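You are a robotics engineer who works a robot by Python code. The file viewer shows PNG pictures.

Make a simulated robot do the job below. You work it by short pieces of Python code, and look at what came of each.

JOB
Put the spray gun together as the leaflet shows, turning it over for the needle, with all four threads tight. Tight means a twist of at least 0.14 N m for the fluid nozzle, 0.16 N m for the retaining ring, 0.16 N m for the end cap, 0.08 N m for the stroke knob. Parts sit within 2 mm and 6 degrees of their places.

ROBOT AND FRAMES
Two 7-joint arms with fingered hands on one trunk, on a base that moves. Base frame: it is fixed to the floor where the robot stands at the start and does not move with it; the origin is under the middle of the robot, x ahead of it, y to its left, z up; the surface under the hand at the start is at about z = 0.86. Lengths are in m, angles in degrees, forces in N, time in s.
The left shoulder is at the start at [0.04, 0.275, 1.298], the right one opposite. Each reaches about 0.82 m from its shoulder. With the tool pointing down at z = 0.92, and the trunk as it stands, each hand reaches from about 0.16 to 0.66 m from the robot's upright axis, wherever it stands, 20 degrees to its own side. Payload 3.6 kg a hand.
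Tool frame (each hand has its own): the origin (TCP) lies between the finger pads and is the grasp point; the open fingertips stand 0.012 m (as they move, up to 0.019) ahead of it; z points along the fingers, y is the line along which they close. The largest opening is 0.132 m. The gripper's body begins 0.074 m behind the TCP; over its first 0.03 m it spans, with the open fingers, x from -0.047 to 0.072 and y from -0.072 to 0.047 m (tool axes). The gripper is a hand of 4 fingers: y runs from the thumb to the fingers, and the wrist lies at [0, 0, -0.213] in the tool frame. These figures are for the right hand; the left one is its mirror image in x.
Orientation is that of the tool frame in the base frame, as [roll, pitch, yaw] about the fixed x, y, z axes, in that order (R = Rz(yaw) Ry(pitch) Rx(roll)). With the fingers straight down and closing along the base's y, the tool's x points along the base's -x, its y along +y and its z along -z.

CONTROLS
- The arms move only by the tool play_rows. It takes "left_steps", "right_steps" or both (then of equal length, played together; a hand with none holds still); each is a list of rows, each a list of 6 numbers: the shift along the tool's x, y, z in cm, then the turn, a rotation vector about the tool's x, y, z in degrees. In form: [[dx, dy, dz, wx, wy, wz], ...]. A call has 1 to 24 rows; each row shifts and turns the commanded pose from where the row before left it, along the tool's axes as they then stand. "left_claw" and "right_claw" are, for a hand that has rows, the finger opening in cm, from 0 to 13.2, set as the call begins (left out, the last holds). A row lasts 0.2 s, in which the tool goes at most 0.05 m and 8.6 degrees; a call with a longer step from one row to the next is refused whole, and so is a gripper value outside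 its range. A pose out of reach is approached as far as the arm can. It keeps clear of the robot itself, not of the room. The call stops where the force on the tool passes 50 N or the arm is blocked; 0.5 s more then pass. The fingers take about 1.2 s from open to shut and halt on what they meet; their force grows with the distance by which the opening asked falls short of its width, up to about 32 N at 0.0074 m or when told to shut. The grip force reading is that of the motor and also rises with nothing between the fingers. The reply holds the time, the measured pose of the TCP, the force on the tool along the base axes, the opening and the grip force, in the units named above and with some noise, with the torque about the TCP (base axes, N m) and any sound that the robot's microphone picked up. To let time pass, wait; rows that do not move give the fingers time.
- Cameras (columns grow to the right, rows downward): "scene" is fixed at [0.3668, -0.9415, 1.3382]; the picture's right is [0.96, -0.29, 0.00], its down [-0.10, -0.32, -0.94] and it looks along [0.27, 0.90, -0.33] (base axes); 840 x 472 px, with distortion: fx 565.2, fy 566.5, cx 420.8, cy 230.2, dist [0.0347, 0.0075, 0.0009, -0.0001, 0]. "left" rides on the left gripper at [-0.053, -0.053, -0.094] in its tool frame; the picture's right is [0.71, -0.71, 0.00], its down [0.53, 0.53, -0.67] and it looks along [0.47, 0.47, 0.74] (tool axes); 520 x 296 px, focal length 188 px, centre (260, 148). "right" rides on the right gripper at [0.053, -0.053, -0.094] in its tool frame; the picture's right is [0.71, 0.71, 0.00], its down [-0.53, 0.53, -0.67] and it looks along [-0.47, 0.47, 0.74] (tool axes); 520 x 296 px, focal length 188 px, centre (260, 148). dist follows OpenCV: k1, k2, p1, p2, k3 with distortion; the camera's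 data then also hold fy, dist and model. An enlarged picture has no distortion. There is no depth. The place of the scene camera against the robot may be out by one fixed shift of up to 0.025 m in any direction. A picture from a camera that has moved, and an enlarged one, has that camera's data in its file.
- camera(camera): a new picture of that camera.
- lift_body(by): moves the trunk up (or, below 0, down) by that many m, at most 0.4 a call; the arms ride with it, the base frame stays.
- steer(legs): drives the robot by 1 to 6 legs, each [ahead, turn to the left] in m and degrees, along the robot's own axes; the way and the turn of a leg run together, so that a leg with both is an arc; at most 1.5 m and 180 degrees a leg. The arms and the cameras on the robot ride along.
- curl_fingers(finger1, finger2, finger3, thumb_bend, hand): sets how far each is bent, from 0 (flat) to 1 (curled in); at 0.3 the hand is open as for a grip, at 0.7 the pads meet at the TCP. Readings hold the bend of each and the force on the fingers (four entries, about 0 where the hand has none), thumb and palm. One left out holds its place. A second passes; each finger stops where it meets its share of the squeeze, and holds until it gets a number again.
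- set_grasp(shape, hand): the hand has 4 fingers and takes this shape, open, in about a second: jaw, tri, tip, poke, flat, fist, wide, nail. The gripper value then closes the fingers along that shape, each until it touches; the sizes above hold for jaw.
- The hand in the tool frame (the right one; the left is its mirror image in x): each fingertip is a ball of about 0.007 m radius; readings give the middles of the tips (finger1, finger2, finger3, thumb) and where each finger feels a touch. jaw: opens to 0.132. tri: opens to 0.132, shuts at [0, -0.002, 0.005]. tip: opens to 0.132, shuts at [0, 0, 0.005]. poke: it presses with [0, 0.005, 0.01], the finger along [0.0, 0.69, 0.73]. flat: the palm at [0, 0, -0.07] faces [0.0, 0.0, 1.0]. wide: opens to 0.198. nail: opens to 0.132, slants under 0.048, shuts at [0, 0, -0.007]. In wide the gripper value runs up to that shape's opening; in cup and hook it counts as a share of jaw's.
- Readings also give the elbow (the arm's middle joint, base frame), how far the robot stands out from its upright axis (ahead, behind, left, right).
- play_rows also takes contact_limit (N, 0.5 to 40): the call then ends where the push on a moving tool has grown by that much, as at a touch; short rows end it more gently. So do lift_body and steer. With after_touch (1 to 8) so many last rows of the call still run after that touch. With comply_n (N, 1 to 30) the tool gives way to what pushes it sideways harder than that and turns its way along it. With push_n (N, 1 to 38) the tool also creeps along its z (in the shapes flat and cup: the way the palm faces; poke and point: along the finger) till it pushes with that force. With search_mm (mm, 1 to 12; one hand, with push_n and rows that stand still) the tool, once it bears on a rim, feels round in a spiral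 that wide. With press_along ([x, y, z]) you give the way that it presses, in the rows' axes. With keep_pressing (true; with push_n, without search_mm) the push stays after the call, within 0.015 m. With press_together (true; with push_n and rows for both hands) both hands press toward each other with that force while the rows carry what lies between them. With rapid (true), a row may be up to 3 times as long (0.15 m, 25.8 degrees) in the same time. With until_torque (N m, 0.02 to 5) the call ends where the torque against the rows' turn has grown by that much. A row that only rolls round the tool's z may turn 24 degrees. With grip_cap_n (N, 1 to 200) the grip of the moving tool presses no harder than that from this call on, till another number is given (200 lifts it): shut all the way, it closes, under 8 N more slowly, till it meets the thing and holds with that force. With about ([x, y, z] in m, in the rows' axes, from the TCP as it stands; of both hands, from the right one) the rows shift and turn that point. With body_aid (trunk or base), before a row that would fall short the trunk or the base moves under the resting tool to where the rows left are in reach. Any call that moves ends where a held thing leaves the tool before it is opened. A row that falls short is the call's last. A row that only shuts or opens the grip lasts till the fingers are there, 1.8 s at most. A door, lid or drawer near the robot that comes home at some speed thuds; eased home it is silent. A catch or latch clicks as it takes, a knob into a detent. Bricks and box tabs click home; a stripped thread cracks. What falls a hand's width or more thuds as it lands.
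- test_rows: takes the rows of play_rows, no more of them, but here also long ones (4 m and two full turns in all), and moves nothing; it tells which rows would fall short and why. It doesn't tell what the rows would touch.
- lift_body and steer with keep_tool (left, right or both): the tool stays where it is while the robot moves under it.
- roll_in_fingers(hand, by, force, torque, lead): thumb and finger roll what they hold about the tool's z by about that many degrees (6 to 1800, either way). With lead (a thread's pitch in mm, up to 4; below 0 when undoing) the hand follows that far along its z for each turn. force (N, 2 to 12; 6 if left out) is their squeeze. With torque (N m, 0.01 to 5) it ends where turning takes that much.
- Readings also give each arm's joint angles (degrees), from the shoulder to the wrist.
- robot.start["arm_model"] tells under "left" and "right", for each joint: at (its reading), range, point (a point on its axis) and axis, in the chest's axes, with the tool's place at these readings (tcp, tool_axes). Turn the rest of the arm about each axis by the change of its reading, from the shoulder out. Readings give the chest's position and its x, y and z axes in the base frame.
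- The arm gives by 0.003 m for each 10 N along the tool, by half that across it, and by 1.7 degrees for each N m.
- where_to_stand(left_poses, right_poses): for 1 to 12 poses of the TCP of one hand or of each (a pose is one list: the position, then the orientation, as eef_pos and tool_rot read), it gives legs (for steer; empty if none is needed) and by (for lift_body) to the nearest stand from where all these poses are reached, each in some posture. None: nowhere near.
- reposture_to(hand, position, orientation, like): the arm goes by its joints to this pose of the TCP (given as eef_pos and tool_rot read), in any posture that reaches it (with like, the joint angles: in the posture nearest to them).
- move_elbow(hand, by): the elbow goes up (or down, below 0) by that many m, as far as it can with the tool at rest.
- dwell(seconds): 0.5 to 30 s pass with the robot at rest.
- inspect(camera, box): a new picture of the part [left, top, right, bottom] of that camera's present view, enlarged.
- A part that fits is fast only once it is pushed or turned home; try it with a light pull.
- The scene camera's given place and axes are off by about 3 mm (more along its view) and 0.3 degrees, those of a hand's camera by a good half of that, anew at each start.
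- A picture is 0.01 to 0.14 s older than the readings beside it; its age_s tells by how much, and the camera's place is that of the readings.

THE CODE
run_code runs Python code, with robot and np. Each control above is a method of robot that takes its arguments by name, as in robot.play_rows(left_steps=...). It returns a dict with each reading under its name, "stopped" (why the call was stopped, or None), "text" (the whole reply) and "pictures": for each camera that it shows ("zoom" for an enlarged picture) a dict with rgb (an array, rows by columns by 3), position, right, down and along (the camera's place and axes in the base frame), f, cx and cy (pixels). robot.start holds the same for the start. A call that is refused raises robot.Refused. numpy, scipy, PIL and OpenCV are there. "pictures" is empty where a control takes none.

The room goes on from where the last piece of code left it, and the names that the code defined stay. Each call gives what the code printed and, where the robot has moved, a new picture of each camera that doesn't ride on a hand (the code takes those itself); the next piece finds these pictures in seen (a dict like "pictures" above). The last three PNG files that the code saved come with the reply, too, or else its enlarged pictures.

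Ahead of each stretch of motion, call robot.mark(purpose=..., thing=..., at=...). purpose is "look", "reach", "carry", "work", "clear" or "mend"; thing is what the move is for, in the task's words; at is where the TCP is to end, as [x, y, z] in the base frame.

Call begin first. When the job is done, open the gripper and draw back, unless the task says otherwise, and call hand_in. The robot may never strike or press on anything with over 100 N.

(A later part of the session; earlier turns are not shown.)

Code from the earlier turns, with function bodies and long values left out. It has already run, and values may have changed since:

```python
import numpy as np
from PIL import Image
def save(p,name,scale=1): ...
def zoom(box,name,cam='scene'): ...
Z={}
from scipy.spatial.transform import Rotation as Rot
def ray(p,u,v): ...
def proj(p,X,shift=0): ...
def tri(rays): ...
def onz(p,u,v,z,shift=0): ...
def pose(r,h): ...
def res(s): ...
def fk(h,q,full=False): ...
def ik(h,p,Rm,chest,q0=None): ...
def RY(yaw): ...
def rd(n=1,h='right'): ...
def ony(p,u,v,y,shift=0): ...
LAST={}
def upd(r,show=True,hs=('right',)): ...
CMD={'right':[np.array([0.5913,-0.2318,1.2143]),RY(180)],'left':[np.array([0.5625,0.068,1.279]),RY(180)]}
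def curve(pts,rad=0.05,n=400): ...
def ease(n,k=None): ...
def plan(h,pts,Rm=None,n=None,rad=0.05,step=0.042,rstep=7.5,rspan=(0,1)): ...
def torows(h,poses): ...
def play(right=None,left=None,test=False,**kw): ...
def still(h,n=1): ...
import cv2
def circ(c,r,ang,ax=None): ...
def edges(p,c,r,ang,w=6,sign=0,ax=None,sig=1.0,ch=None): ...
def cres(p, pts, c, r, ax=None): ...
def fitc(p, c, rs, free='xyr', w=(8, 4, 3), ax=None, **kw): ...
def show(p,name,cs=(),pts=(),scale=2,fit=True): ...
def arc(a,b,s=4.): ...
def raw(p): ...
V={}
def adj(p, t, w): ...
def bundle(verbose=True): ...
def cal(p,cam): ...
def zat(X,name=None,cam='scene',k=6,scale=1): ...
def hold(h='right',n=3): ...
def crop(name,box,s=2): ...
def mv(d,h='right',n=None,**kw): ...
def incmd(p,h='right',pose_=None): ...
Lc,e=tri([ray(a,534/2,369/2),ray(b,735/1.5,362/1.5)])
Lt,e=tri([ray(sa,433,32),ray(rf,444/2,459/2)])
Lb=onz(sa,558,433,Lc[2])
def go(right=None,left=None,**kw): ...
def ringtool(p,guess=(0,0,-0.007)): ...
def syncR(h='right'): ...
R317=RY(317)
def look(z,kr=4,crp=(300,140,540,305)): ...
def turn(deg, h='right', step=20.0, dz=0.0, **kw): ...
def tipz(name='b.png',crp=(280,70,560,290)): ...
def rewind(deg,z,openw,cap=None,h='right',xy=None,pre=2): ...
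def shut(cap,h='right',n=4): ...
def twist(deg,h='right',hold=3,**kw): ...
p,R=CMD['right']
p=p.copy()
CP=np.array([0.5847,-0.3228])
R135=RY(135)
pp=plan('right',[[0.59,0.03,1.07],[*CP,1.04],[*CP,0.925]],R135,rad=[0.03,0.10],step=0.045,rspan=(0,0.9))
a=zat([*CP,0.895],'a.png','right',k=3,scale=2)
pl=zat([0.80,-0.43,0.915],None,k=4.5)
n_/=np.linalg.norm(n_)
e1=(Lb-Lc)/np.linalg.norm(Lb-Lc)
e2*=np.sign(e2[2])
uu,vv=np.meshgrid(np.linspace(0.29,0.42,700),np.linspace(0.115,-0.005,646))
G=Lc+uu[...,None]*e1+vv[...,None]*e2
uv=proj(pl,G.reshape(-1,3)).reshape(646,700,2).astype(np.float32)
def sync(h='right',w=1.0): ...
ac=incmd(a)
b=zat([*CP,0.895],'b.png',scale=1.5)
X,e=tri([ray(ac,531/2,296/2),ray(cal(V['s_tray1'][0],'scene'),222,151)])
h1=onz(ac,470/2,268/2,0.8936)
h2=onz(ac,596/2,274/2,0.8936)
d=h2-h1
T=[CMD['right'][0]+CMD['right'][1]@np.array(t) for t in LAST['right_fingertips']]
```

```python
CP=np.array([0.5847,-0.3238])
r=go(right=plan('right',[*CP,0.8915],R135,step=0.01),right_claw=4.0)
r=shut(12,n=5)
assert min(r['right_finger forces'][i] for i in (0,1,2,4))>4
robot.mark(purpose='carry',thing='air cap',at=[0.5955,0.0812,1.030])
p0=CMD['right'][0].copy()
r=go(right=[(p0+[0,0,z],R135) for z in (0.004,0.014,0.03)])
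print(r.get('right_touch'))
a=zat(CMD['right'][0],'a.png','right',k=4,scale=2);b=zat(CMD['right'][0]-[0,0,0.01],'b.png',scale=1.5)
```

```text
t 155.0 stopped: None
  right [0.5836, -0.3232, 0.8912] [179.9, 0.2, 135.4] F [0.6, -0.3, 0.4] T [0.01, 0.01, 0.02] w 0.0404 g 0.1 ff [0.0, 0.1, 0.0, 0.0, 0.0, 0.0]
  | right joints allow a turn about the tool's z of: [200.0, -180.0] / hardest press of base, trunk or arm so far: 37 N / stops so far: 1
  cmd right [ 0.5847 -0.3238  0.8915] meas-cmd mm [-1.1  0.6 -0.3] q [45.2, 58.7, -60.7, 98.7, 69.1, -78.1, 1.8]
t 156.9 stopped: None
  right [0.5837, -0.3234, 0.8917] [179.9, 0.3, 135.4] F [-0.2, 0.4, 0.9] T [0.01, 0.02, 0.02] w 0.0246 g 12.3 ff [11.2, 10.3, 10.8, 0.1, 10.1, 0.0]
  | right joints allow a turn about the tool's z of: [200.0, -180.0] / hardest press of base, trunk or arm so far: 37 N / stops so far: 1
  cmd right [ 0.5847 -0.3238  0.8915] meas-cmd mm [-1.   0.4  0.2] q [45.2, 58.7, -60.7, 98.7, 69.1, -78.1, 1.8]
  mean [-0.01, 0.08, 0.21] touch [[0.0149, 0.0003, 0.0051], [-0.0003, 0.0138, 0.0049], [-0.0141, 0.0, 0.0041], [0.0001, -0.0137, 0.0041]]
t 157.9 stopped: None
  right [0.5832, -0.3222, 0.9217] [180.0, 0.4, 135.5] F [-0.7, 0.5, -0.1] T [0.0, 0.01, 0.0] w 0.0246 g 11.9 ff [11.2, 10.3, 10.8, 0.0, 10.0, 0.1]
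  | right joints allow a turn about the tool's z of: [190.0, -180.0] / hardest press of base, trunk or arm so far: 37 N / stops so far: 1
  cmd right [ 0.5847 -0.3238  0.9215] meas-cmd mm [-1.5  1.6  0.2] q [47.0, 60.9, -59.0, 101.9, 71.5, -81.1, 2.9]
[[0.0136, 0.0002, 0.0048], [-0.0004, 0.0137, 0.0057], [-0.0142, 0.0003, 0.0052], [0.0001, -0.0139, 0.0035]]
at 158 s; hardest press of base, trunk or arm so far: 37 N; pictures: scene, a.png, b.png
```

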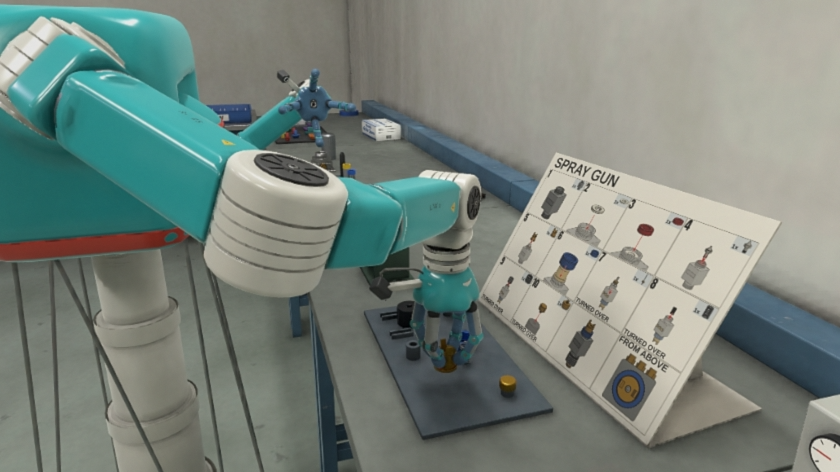

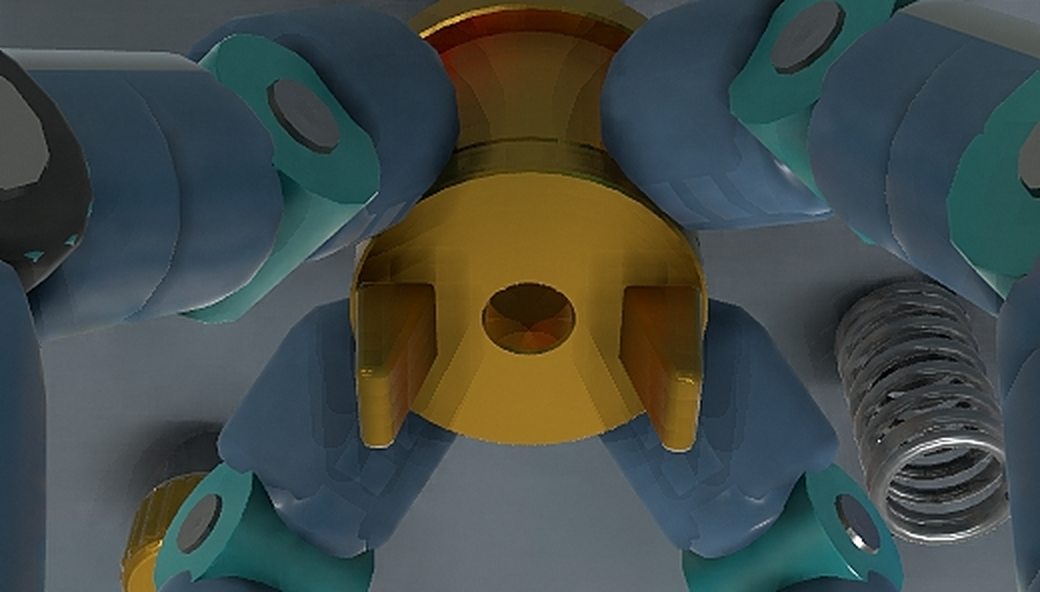

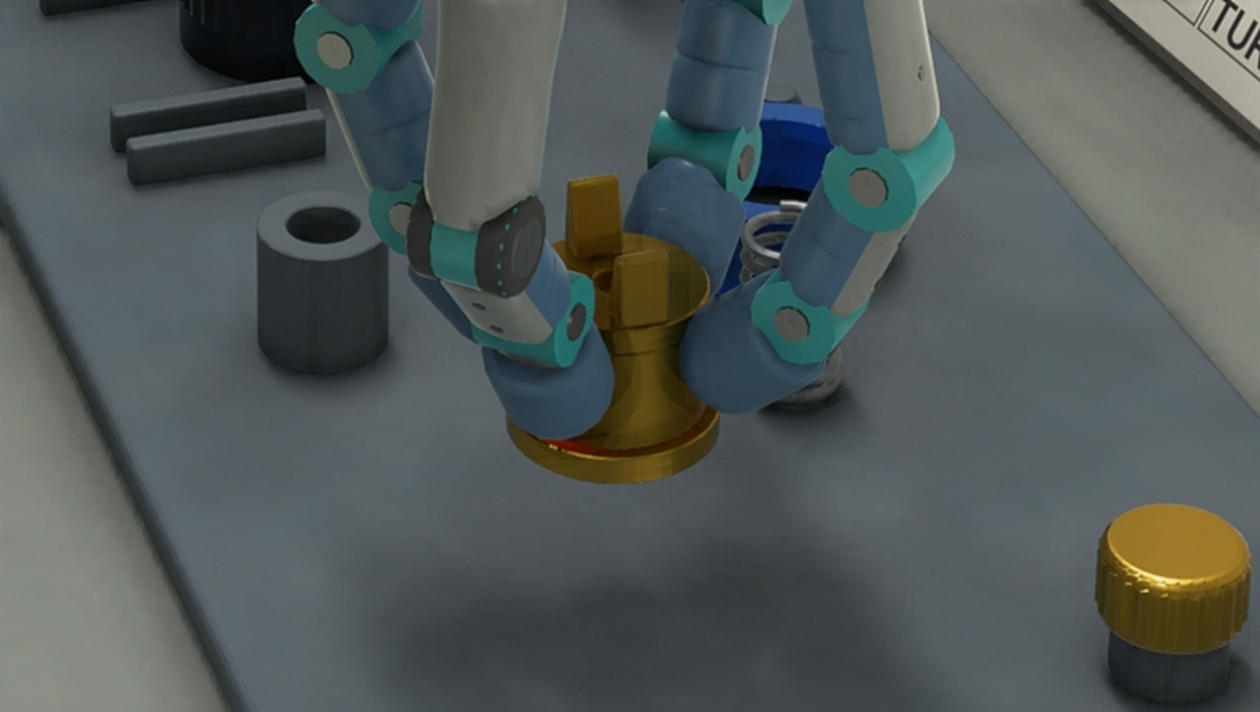

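```python
sync(w=0.6)
BODYCMD=np.array([0.5955,0.0812])
pp=plan('right',[[*CP,1.09],[*BODYCMD,1.09],[*BODYCMD,1.049]],R135,rad=[0.11,0.025],step=0.045);print(len(pp))
r=go(right=pp)
a,b,c=look(1.03,kr=3,crp=(280,50,560,290))
```

```text
16
t 161.5 stopped: None
  right [0.5981, 0.0805, 1.0512] [180.0, -0.2, 135.0] F [0.3, -0.3, -1.0] T [0.02, -0.01, 0.0] w 0.0247 g 12.2 ff [10.7, 10.2, 10.8, 0.0, 9.5, 0.0]
  | right joints allow a turn about the tool's z of: [140.0, -200.0] / hardest press of base, trunk or arm so far: 37 N / stops so far: 1
  cmd right [0.5955 0.0812 1.049 ] meas-cmd mm [ 2.6 -0.7  2.2] q [85.8, 4.1, -65.8, 63.2, 79.2, -93.5, 28.8]
at 162 s; hardest press of base, trunk or arm so far: 37 N; pictures: scene, a.png, b.png, c.png
```

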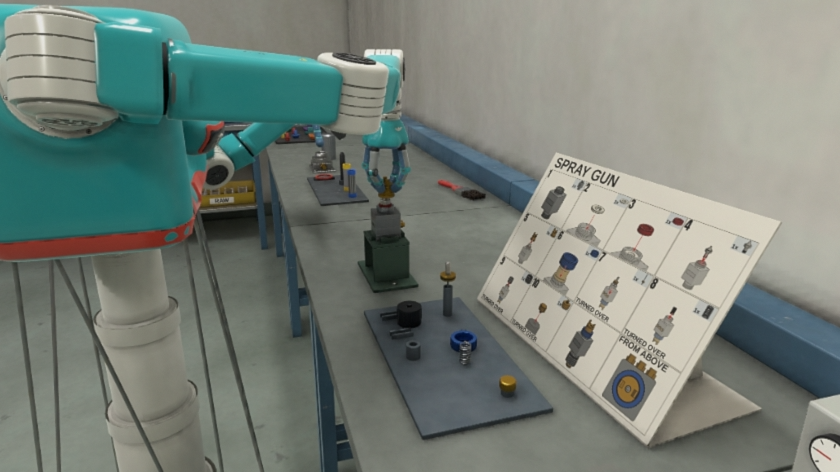

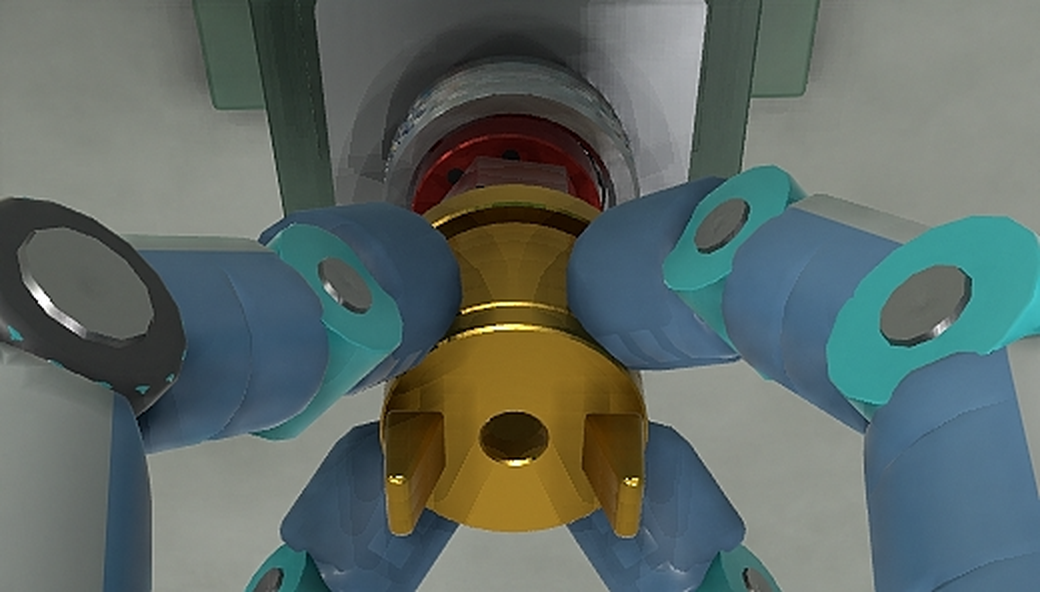

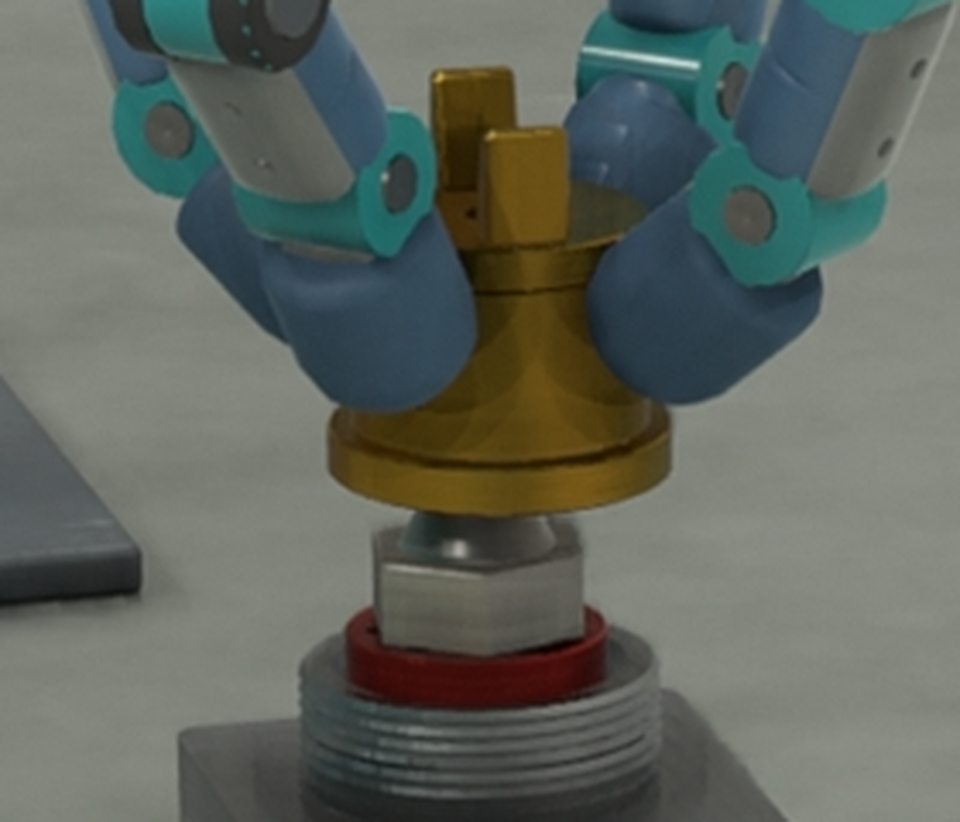

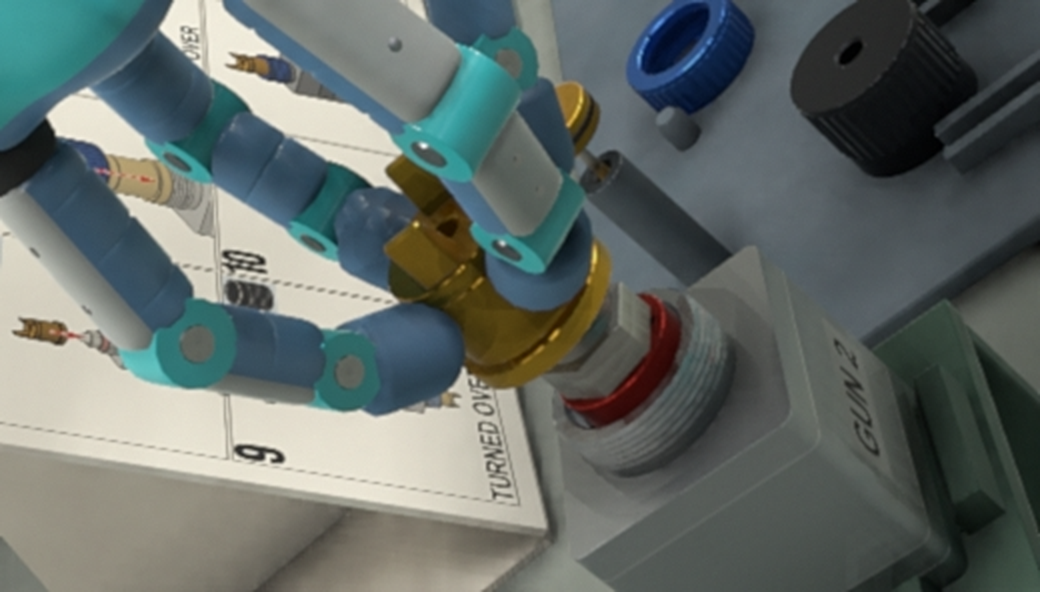

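```python
p0=CMD['right'][0].copy()+[-0.0026,-0.00055,0];R137=RY(137.5)
r=go(right=[(p0+[0.001,0.0002,-0.001],RY(136)),(p0+[0,0,-0.004],R137),(p0+[0,0,-0.009],R137),(p0+[0,0,-0.013],R137)])
a,b,c=look(1.02,kr=4,crp=(280,50,560,290))
```

```text
t 162.6 stopped: None
  right [0.5956, 0.0798, 1.0376] [180.0, -0.2, 137.2] F [0.0, 0.3, -1.1] T [0.02, -0.02, 0.02] w 0.0247 g 11.9 ff [10.7, 10.0, 10.6, 0.0, 9.6, 0.0]
  | right joints allow a turn about the tool's z of: [150.0, -200.0] / hardest press of base, trunk or arm so far: 37 N / stops so far: 1
  cmd right [0.5929 0.0806 1.036 ] meas-cmd mm [ 2.7 -0.9  1.6] q [84.4, 4.0, -66.7, 63.8, 78.5, -92.6, 26.7]
at 163 s; hardest press of base, trunk or arm so far: 37 N; pictures: scene, a.png, b.png, c.png
```

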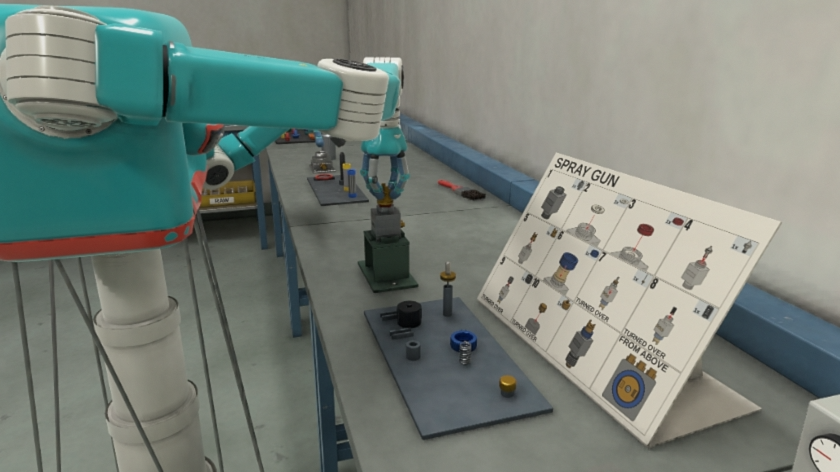

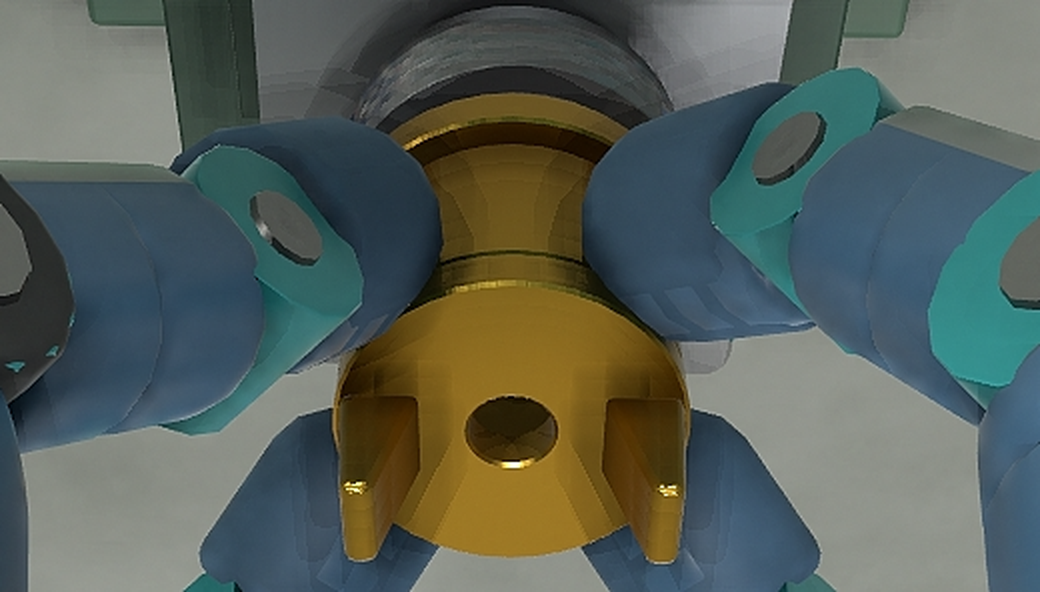

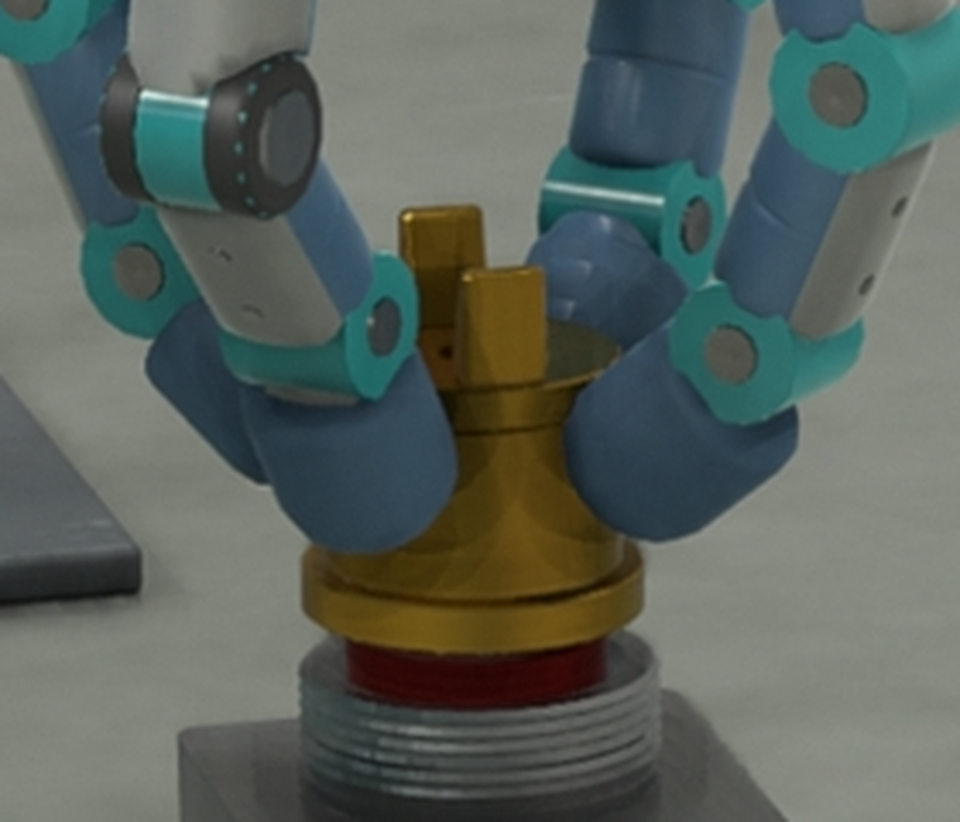

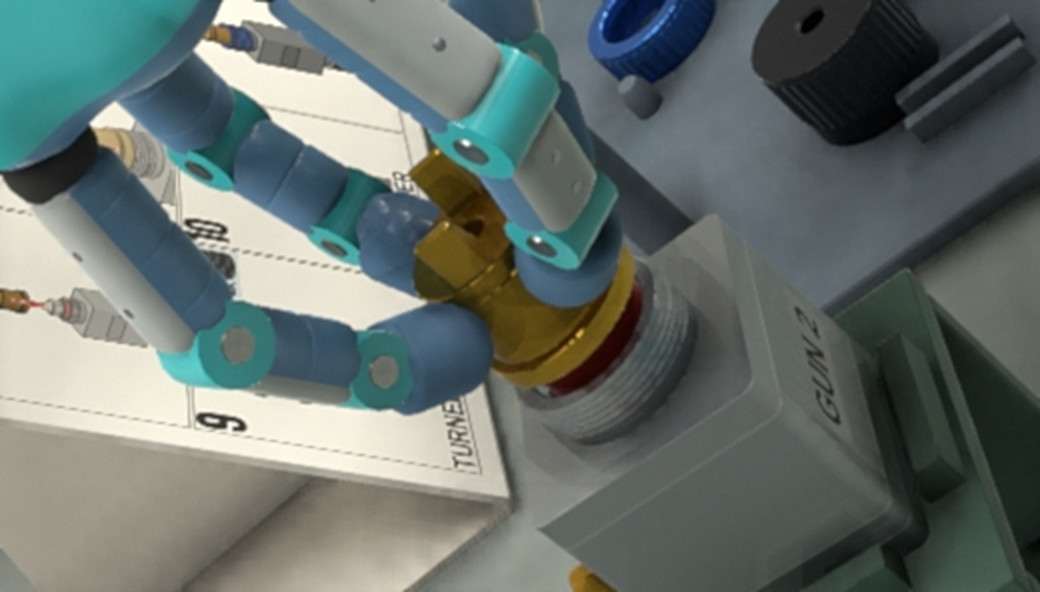

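```python
p0=CMD['right'][0].copy()+[0.0004,0.0001,0]
r=go(right=[(p0+[0,0,-z/1000],R137) for z in (0.7,1.5,2.5,3.3,3.6,3.6,3.6,3.6)],push_n=3)
print(r.get('right_mean force'))
CMD['right']=[np.array([p0[0],p0[1],r['right_eef_pos'][2]]),R137]
a,b,c=look(1.02,kr=4,crp=(280,50,560,290))
```

```text
t 164.4 stopped: None
  right [0.595, 0.0809, 1.0326] [179.9, -0.1, 137.2] F [2.4, 1.4, 3.3] T [0.0, -0.02, 0.01] w 0.0249 g 12.6 ff [11.2, 11.3, 11.7, 0.0, 9.8, 0.1]
  | right joints allow a turn about the tool's z of: [150.0, -200.0] / hardest press of base, trunk or arm so far: 37 N / stops so far: 1
  cmd right [0.595  0.0809 1.0326] meas-cmd mm [0. 0. 0.] q [83.9, 3.8, -67.0, 63.7, 77.9, -92.0, 26.7]
[1.17, 1.27, 3.38]
at 164 s; hardest press of base, trunk or arm so far: 37 N; pictures: scene, a.png, b.png, c.png
```

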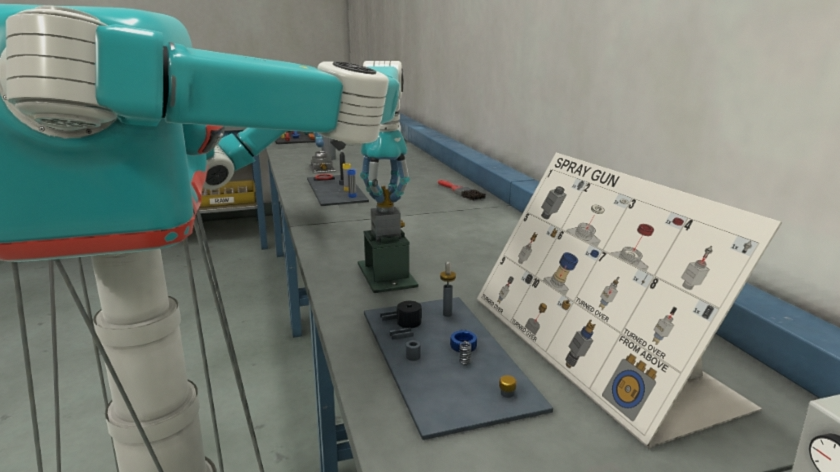

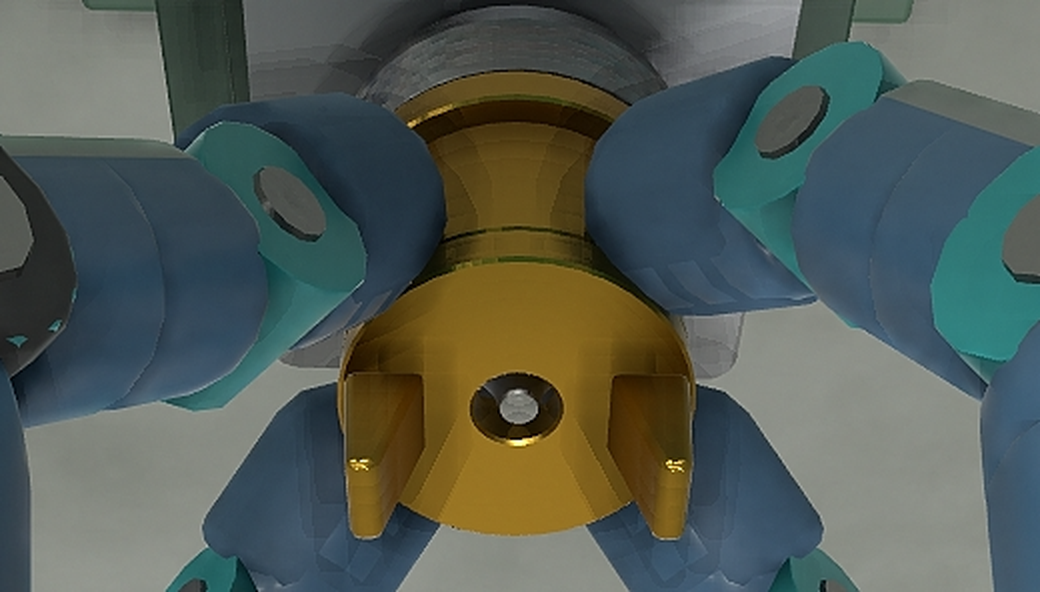

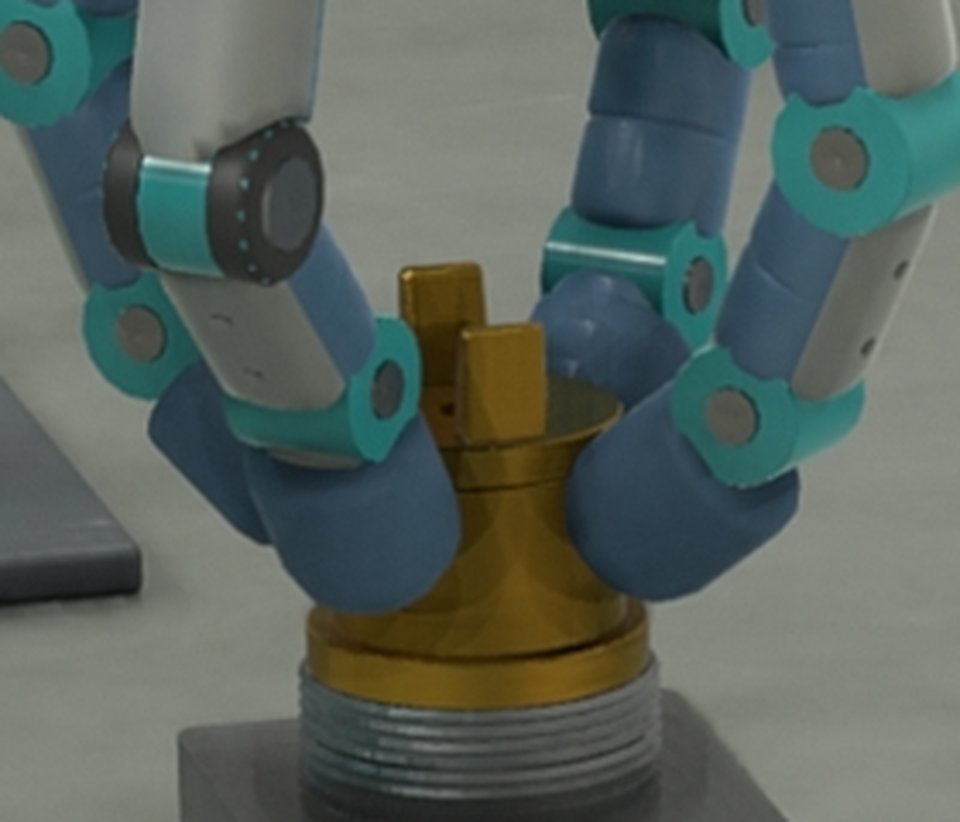

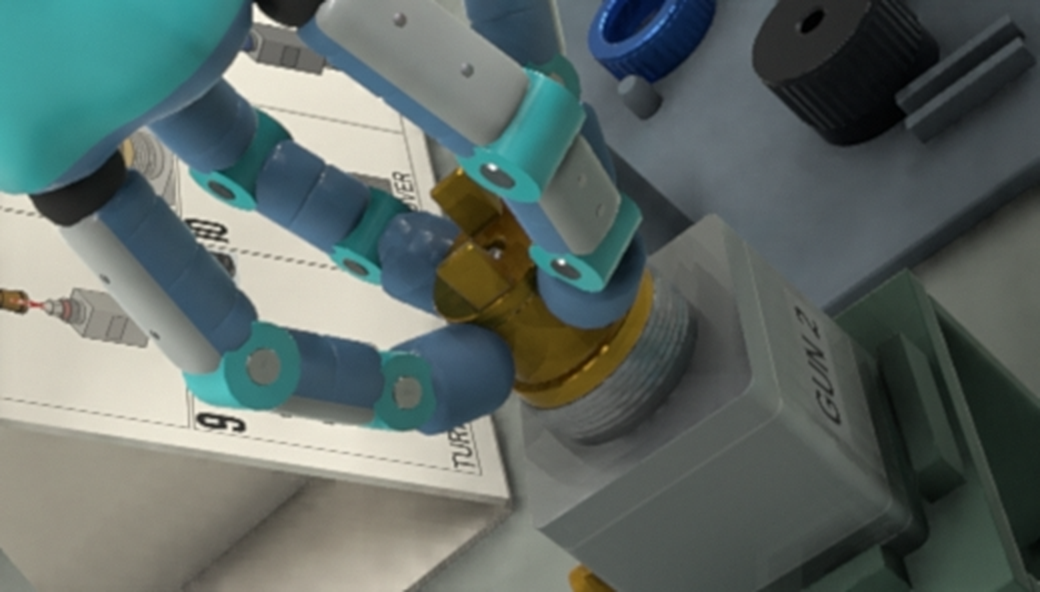

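```python
robot.mark(purpose='clear',thing='air cap',at=[0.595,0.081,1.07])
p,R=CMD['right'];p=p.copy()
r=go(right=[(p+[0,0,z/1000],R) for z in (0.3,0.6,1,7,20,34)],right_claw=5.4)
sync(w=0.6)
b=tipz('b.png',crp=(280,50,560,290));Z['cap_s']=b;a=zat([0.595,0.082,1.02],'c.png','right',k=3,scale=2);Z['cap_r']=incmd(a)
RG=np.array([0.6425,-0.2335]);R208=RY(208)
robot.mark(purpose='reach',thing='retaining ring',at=[*RG,0.8845])
pp=plan('right',[[0.60,0.03,1.08],[*RG,1.06],[*RG,0.915]],R208,rad=[0.03,0.07],step=0.045,rspan=(0,0.85));print(len(pp))
r=go(right=pp);sync(w=0.6)
a=zat([*RG,0.887],'a.png','right',k=2.5,scale=2)
```

```text
t 167.0 stopped: None
  right [0.5944, 0.0785, 1.0661] [179.9, -0.1, 137.2] F [1.5, 0.8, 0.4] T [0.0, -0.02, -0.01] w 0.0535 g 0.0 ff [0.0, 0.1, 0.1, 0.0, 0.0, 0.1]
  | right joints allow a turn about the tool's z of: [150.0, -200.0] / hardest press of base, trunk or arm so far: 37 N / stops so far: 1
  cmd right [0.5933 0.0808 1.0666] meas-cmd mm [ 1.1 -2.3 -0.5] q [86.5, 4.8, -64.6, 64.5, 79.7, -95.1, 27.2]
15
t 170.5 stopped: None
  right [0.6443, -0.2317, 0.9126] [179.8, 0.1, -151.9] F [-0.2, -0.6, -0.3] T [-0.02, -0.01, -0.01] w 0.0534 g 0.1 ff [0.0, 0.1, 0.1, 0.0, 0.0, 0.0]
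  | right joints allow a turn about the tool's z of: [290.0, -100.0] / hardest press of base, trunk or arm so far: 37 N / stops so far: 1
  cmd right [ 0.6425 -0.2335  0.915 ] meas-cmd mm [ 1.8  1.8 -2.4] q [59.5, 44.3, -68.6, 84.4, 73.3, -79.4, -67.2]
at 170 s; hardest press of base, trunk or arm so far: 37 N; pictures: scene, b.png, c.png, a.png
```

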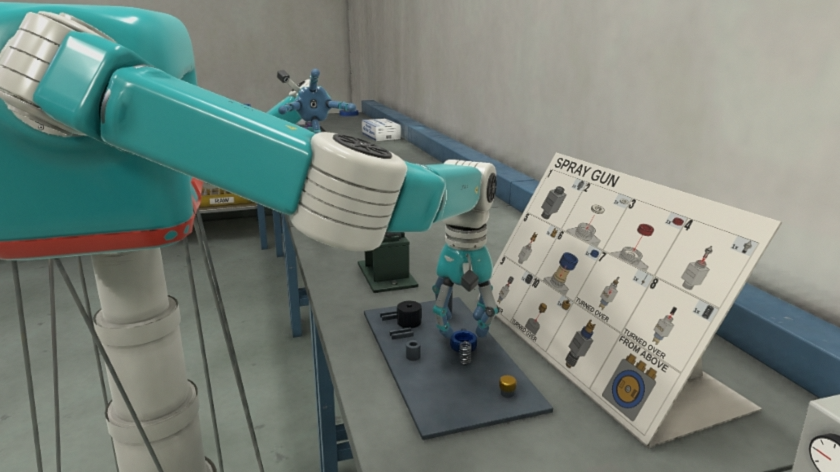

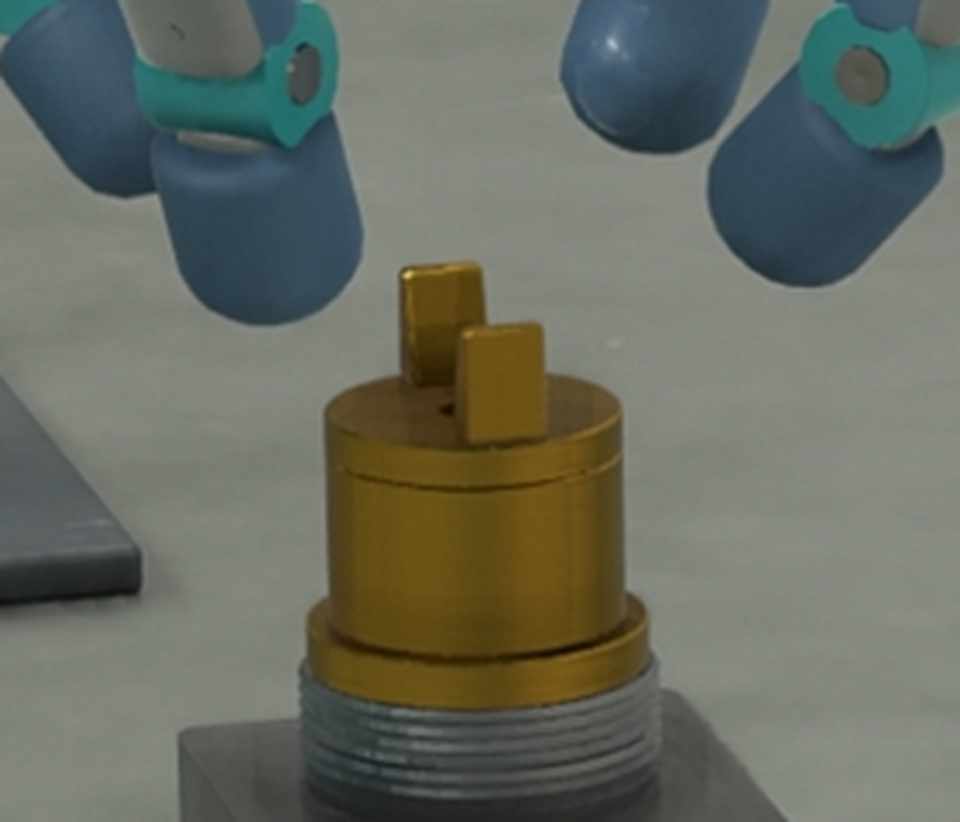

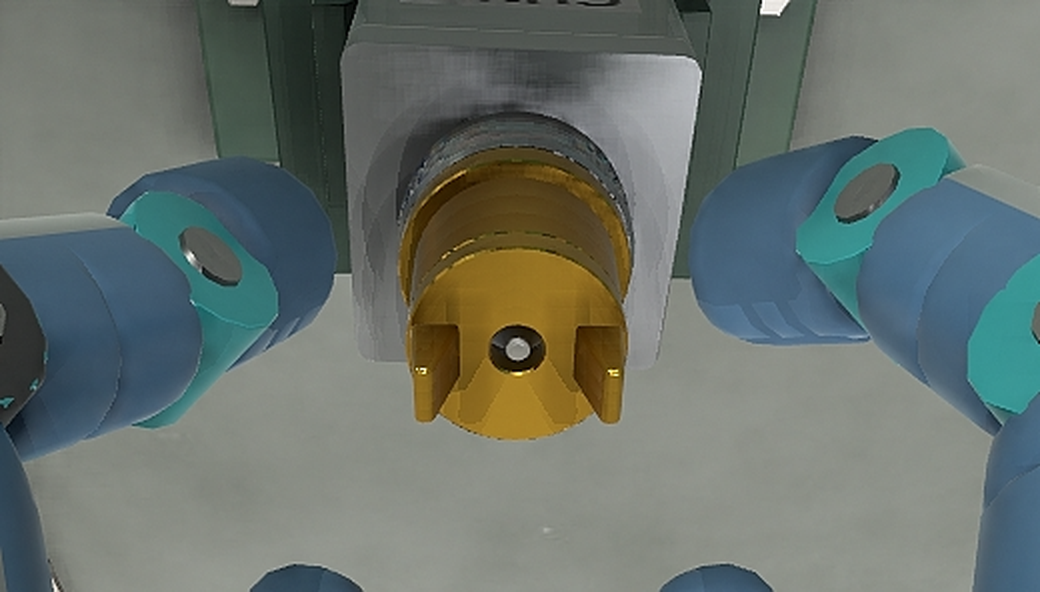

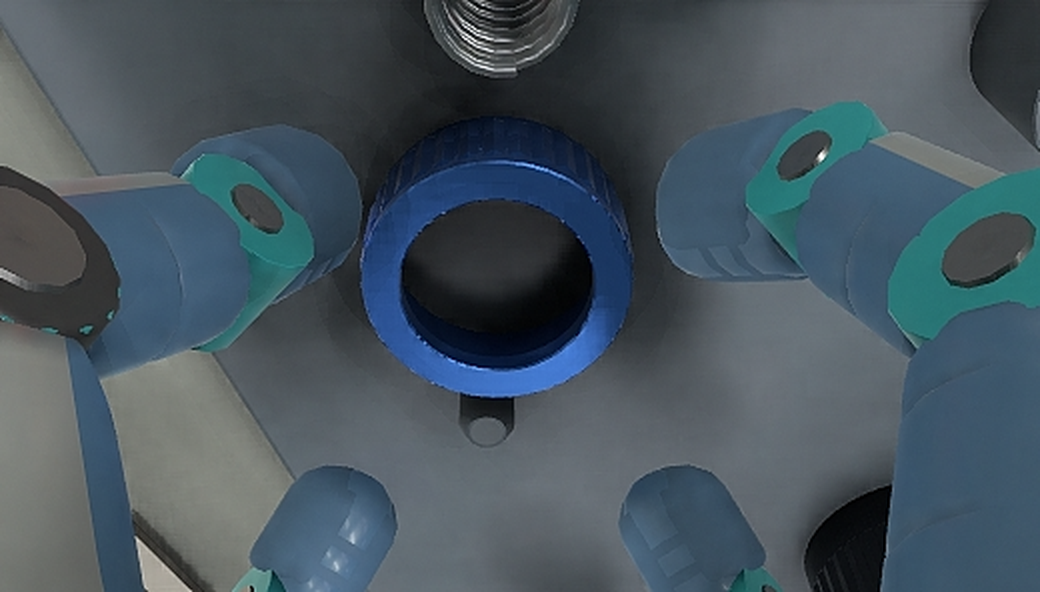

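```python
ac=incmd(a);X=onz(ac,497/2,284/2,0.8867);print(X,CMD['right'][0])
cG,rr=fitc(ac,X,[(0.0145,0,arc(170,340),0),(0.0202,0,arc(0,150),0)],w=(6,3,2))
show(ac,'a.png')
RG=cG[:2].copy()
r=go(right=plan('right',[[*RG,0.90],[*RG,0.8845]],R208,rad=0.008,step=0.01))
a=zat([*RG,0.887],'b.png','right',k=2.5,scale=2)
```

```text
[ 0.644  -0.2358  0.8867] [ 0.6436 -0.2324  0.9136]
fit [ 644.33 -234.93  886.7 ] r [14.35 20.  ] med px 0.22 n 81
t 171.6 stopped: None
  right [0.6444, -0.2343, 0.8839] [179.8, 0.1, -151.9] F [0.1, 0.3, -0.8] T [-0.01, -0.02, 0.01] w 0.0534 g 0.0 ff [0.0, 0.0, 0.0, 0.1, 0.0, 0.0]
  | right joints allow a turn about the tool's z of: [290.0, -100.0] / hardest press of base, trunk or arm so far: 37 N / stops so far: 1
  cmd right [ 0.6443 -0.2349  0.8845] meas-cmd mm [ 0.1  0.6 -0.6] q [57.5, 42.4, -69.6, 80.8, 71.6, -76.6, -69.0]
at 172 s; hardest press of base, trunk or arm so far: 37 N; pictures: scene, a.png, b.png
```

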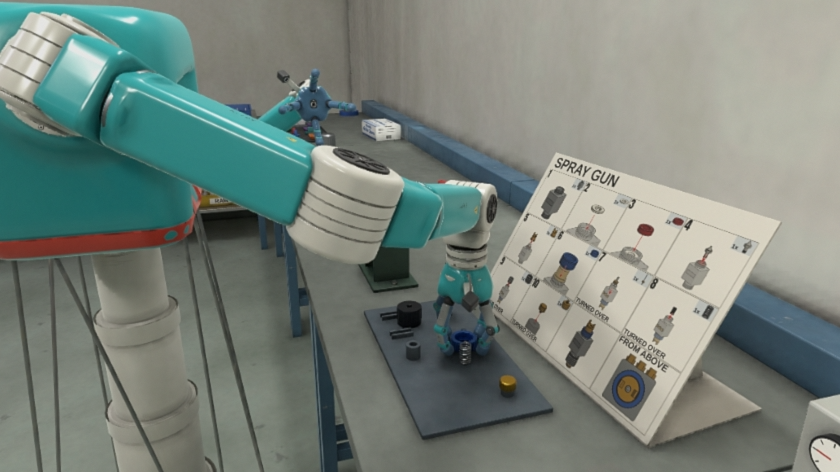

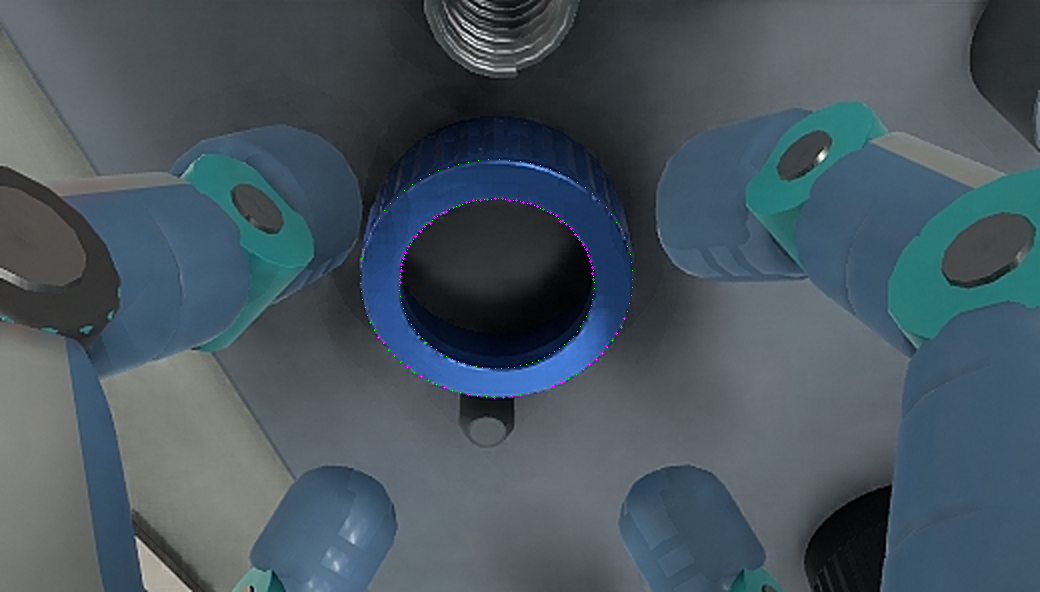

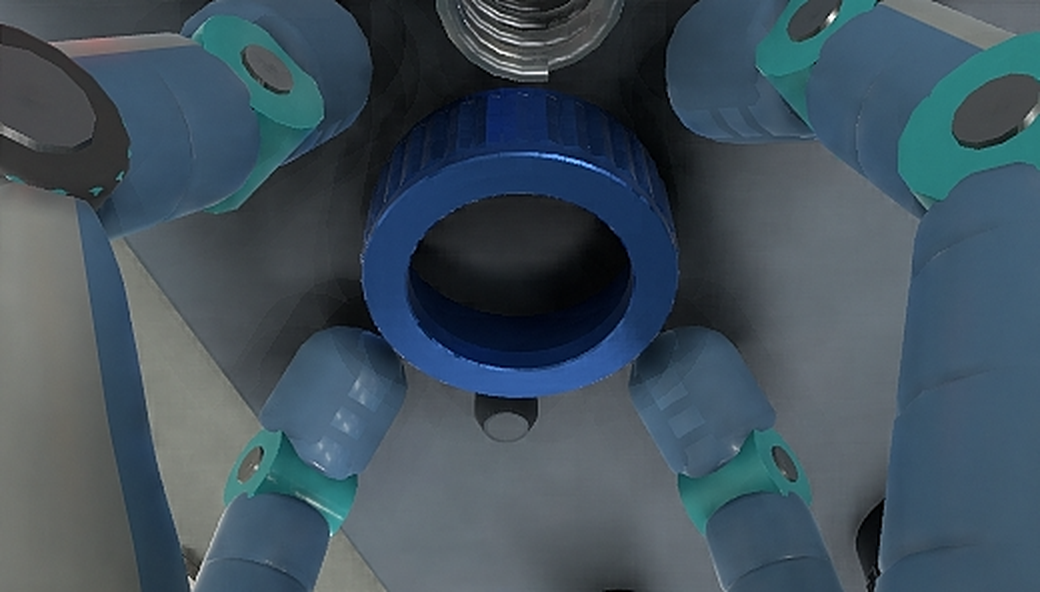

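```python
r=shut(13,n=4)
assert min(r['right_finger forces'][i] for i in (0,1,2,4))>3
robot.mark(purpose='carry',thing='retaining ring',at=[*BODYCMD,1.018])
pp=plan('right',[[*RG,1.095],[*BODYCMD,1.095],[*BODYCMD,1.066]],R317,rad=[0.10,0.025],step=0.045,rspan=(0.13,0.92));print(len(pp))
r=go(right=pp);print(r.get('right_touch'))
a,b,c=look(1.04,kr=3,crp=(280,20,560,260))
```

```text
t 173.5 stopped: None
  right [0.6445, -0.2344, 0.884] [179.9, 0.1, -152.1] F [0.4, 0.0, -0.8] T [0.01, -0.02, -0.01] w 0.0354 g 10.1 ff [8.2, 10.0, 8.6, 0.0, 9.9, 0.0]
  | right joints allow a turn about the tool's z of: [290.0, -100.0] / hardest press of base, trunk or arm so far: 37 N / stops so far: 1
  cmd right [ 0.6443 -0.2349  0.8845] meas-cmd mm [ 0.2  0.5 -0.5] q [57.5, 42.5, -69.6, 80.9, 71.6, -76.6, -68.9]
  mean [0.02, 0.09, -0.08] touch [[0.0174, 0.0006, 0.0051], [0.0002, 0.0198, 0.0054], [-0.0207, 0.0002, 0.0052], [-0.0001, -0.0187, 0.0057]]
22
t 178.4 stopped: None
  right [0.5965, 0.0817, 1.0654] [-179.8, 0.0, -43.4] F [0.1, -0.6, -0.4] T [-0.01, 0.02, 0.0] w 0.035 g 13.3 ff [10.9, 12.0, 11.4, 0.1, 12.3, 0.1]
  | right joints allow a turn about the tool's z of: [330.0, -20.0] / hardest press of base, trunk or arm so far: 37 N / stops so far: 1
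  cmd right [0.5955 0.0812 1.066 ] meas-cmd mm [ 1.   0.5 -0.6] q [89.5, 5.5, -68.8, 63.7, 84.3, -91.9, -152.2]
[[0.018, 0.0, 0.0053], [-0.0004, 0.0202, 0.0051], [-0.0216, -0.0002, 0.005], [0.0001, -0.0191, 0.0051]]
at 178 s; hardest press of base, trunk or arm so far: 37 N; pictures: scene, a.png, b.png, c.png
```

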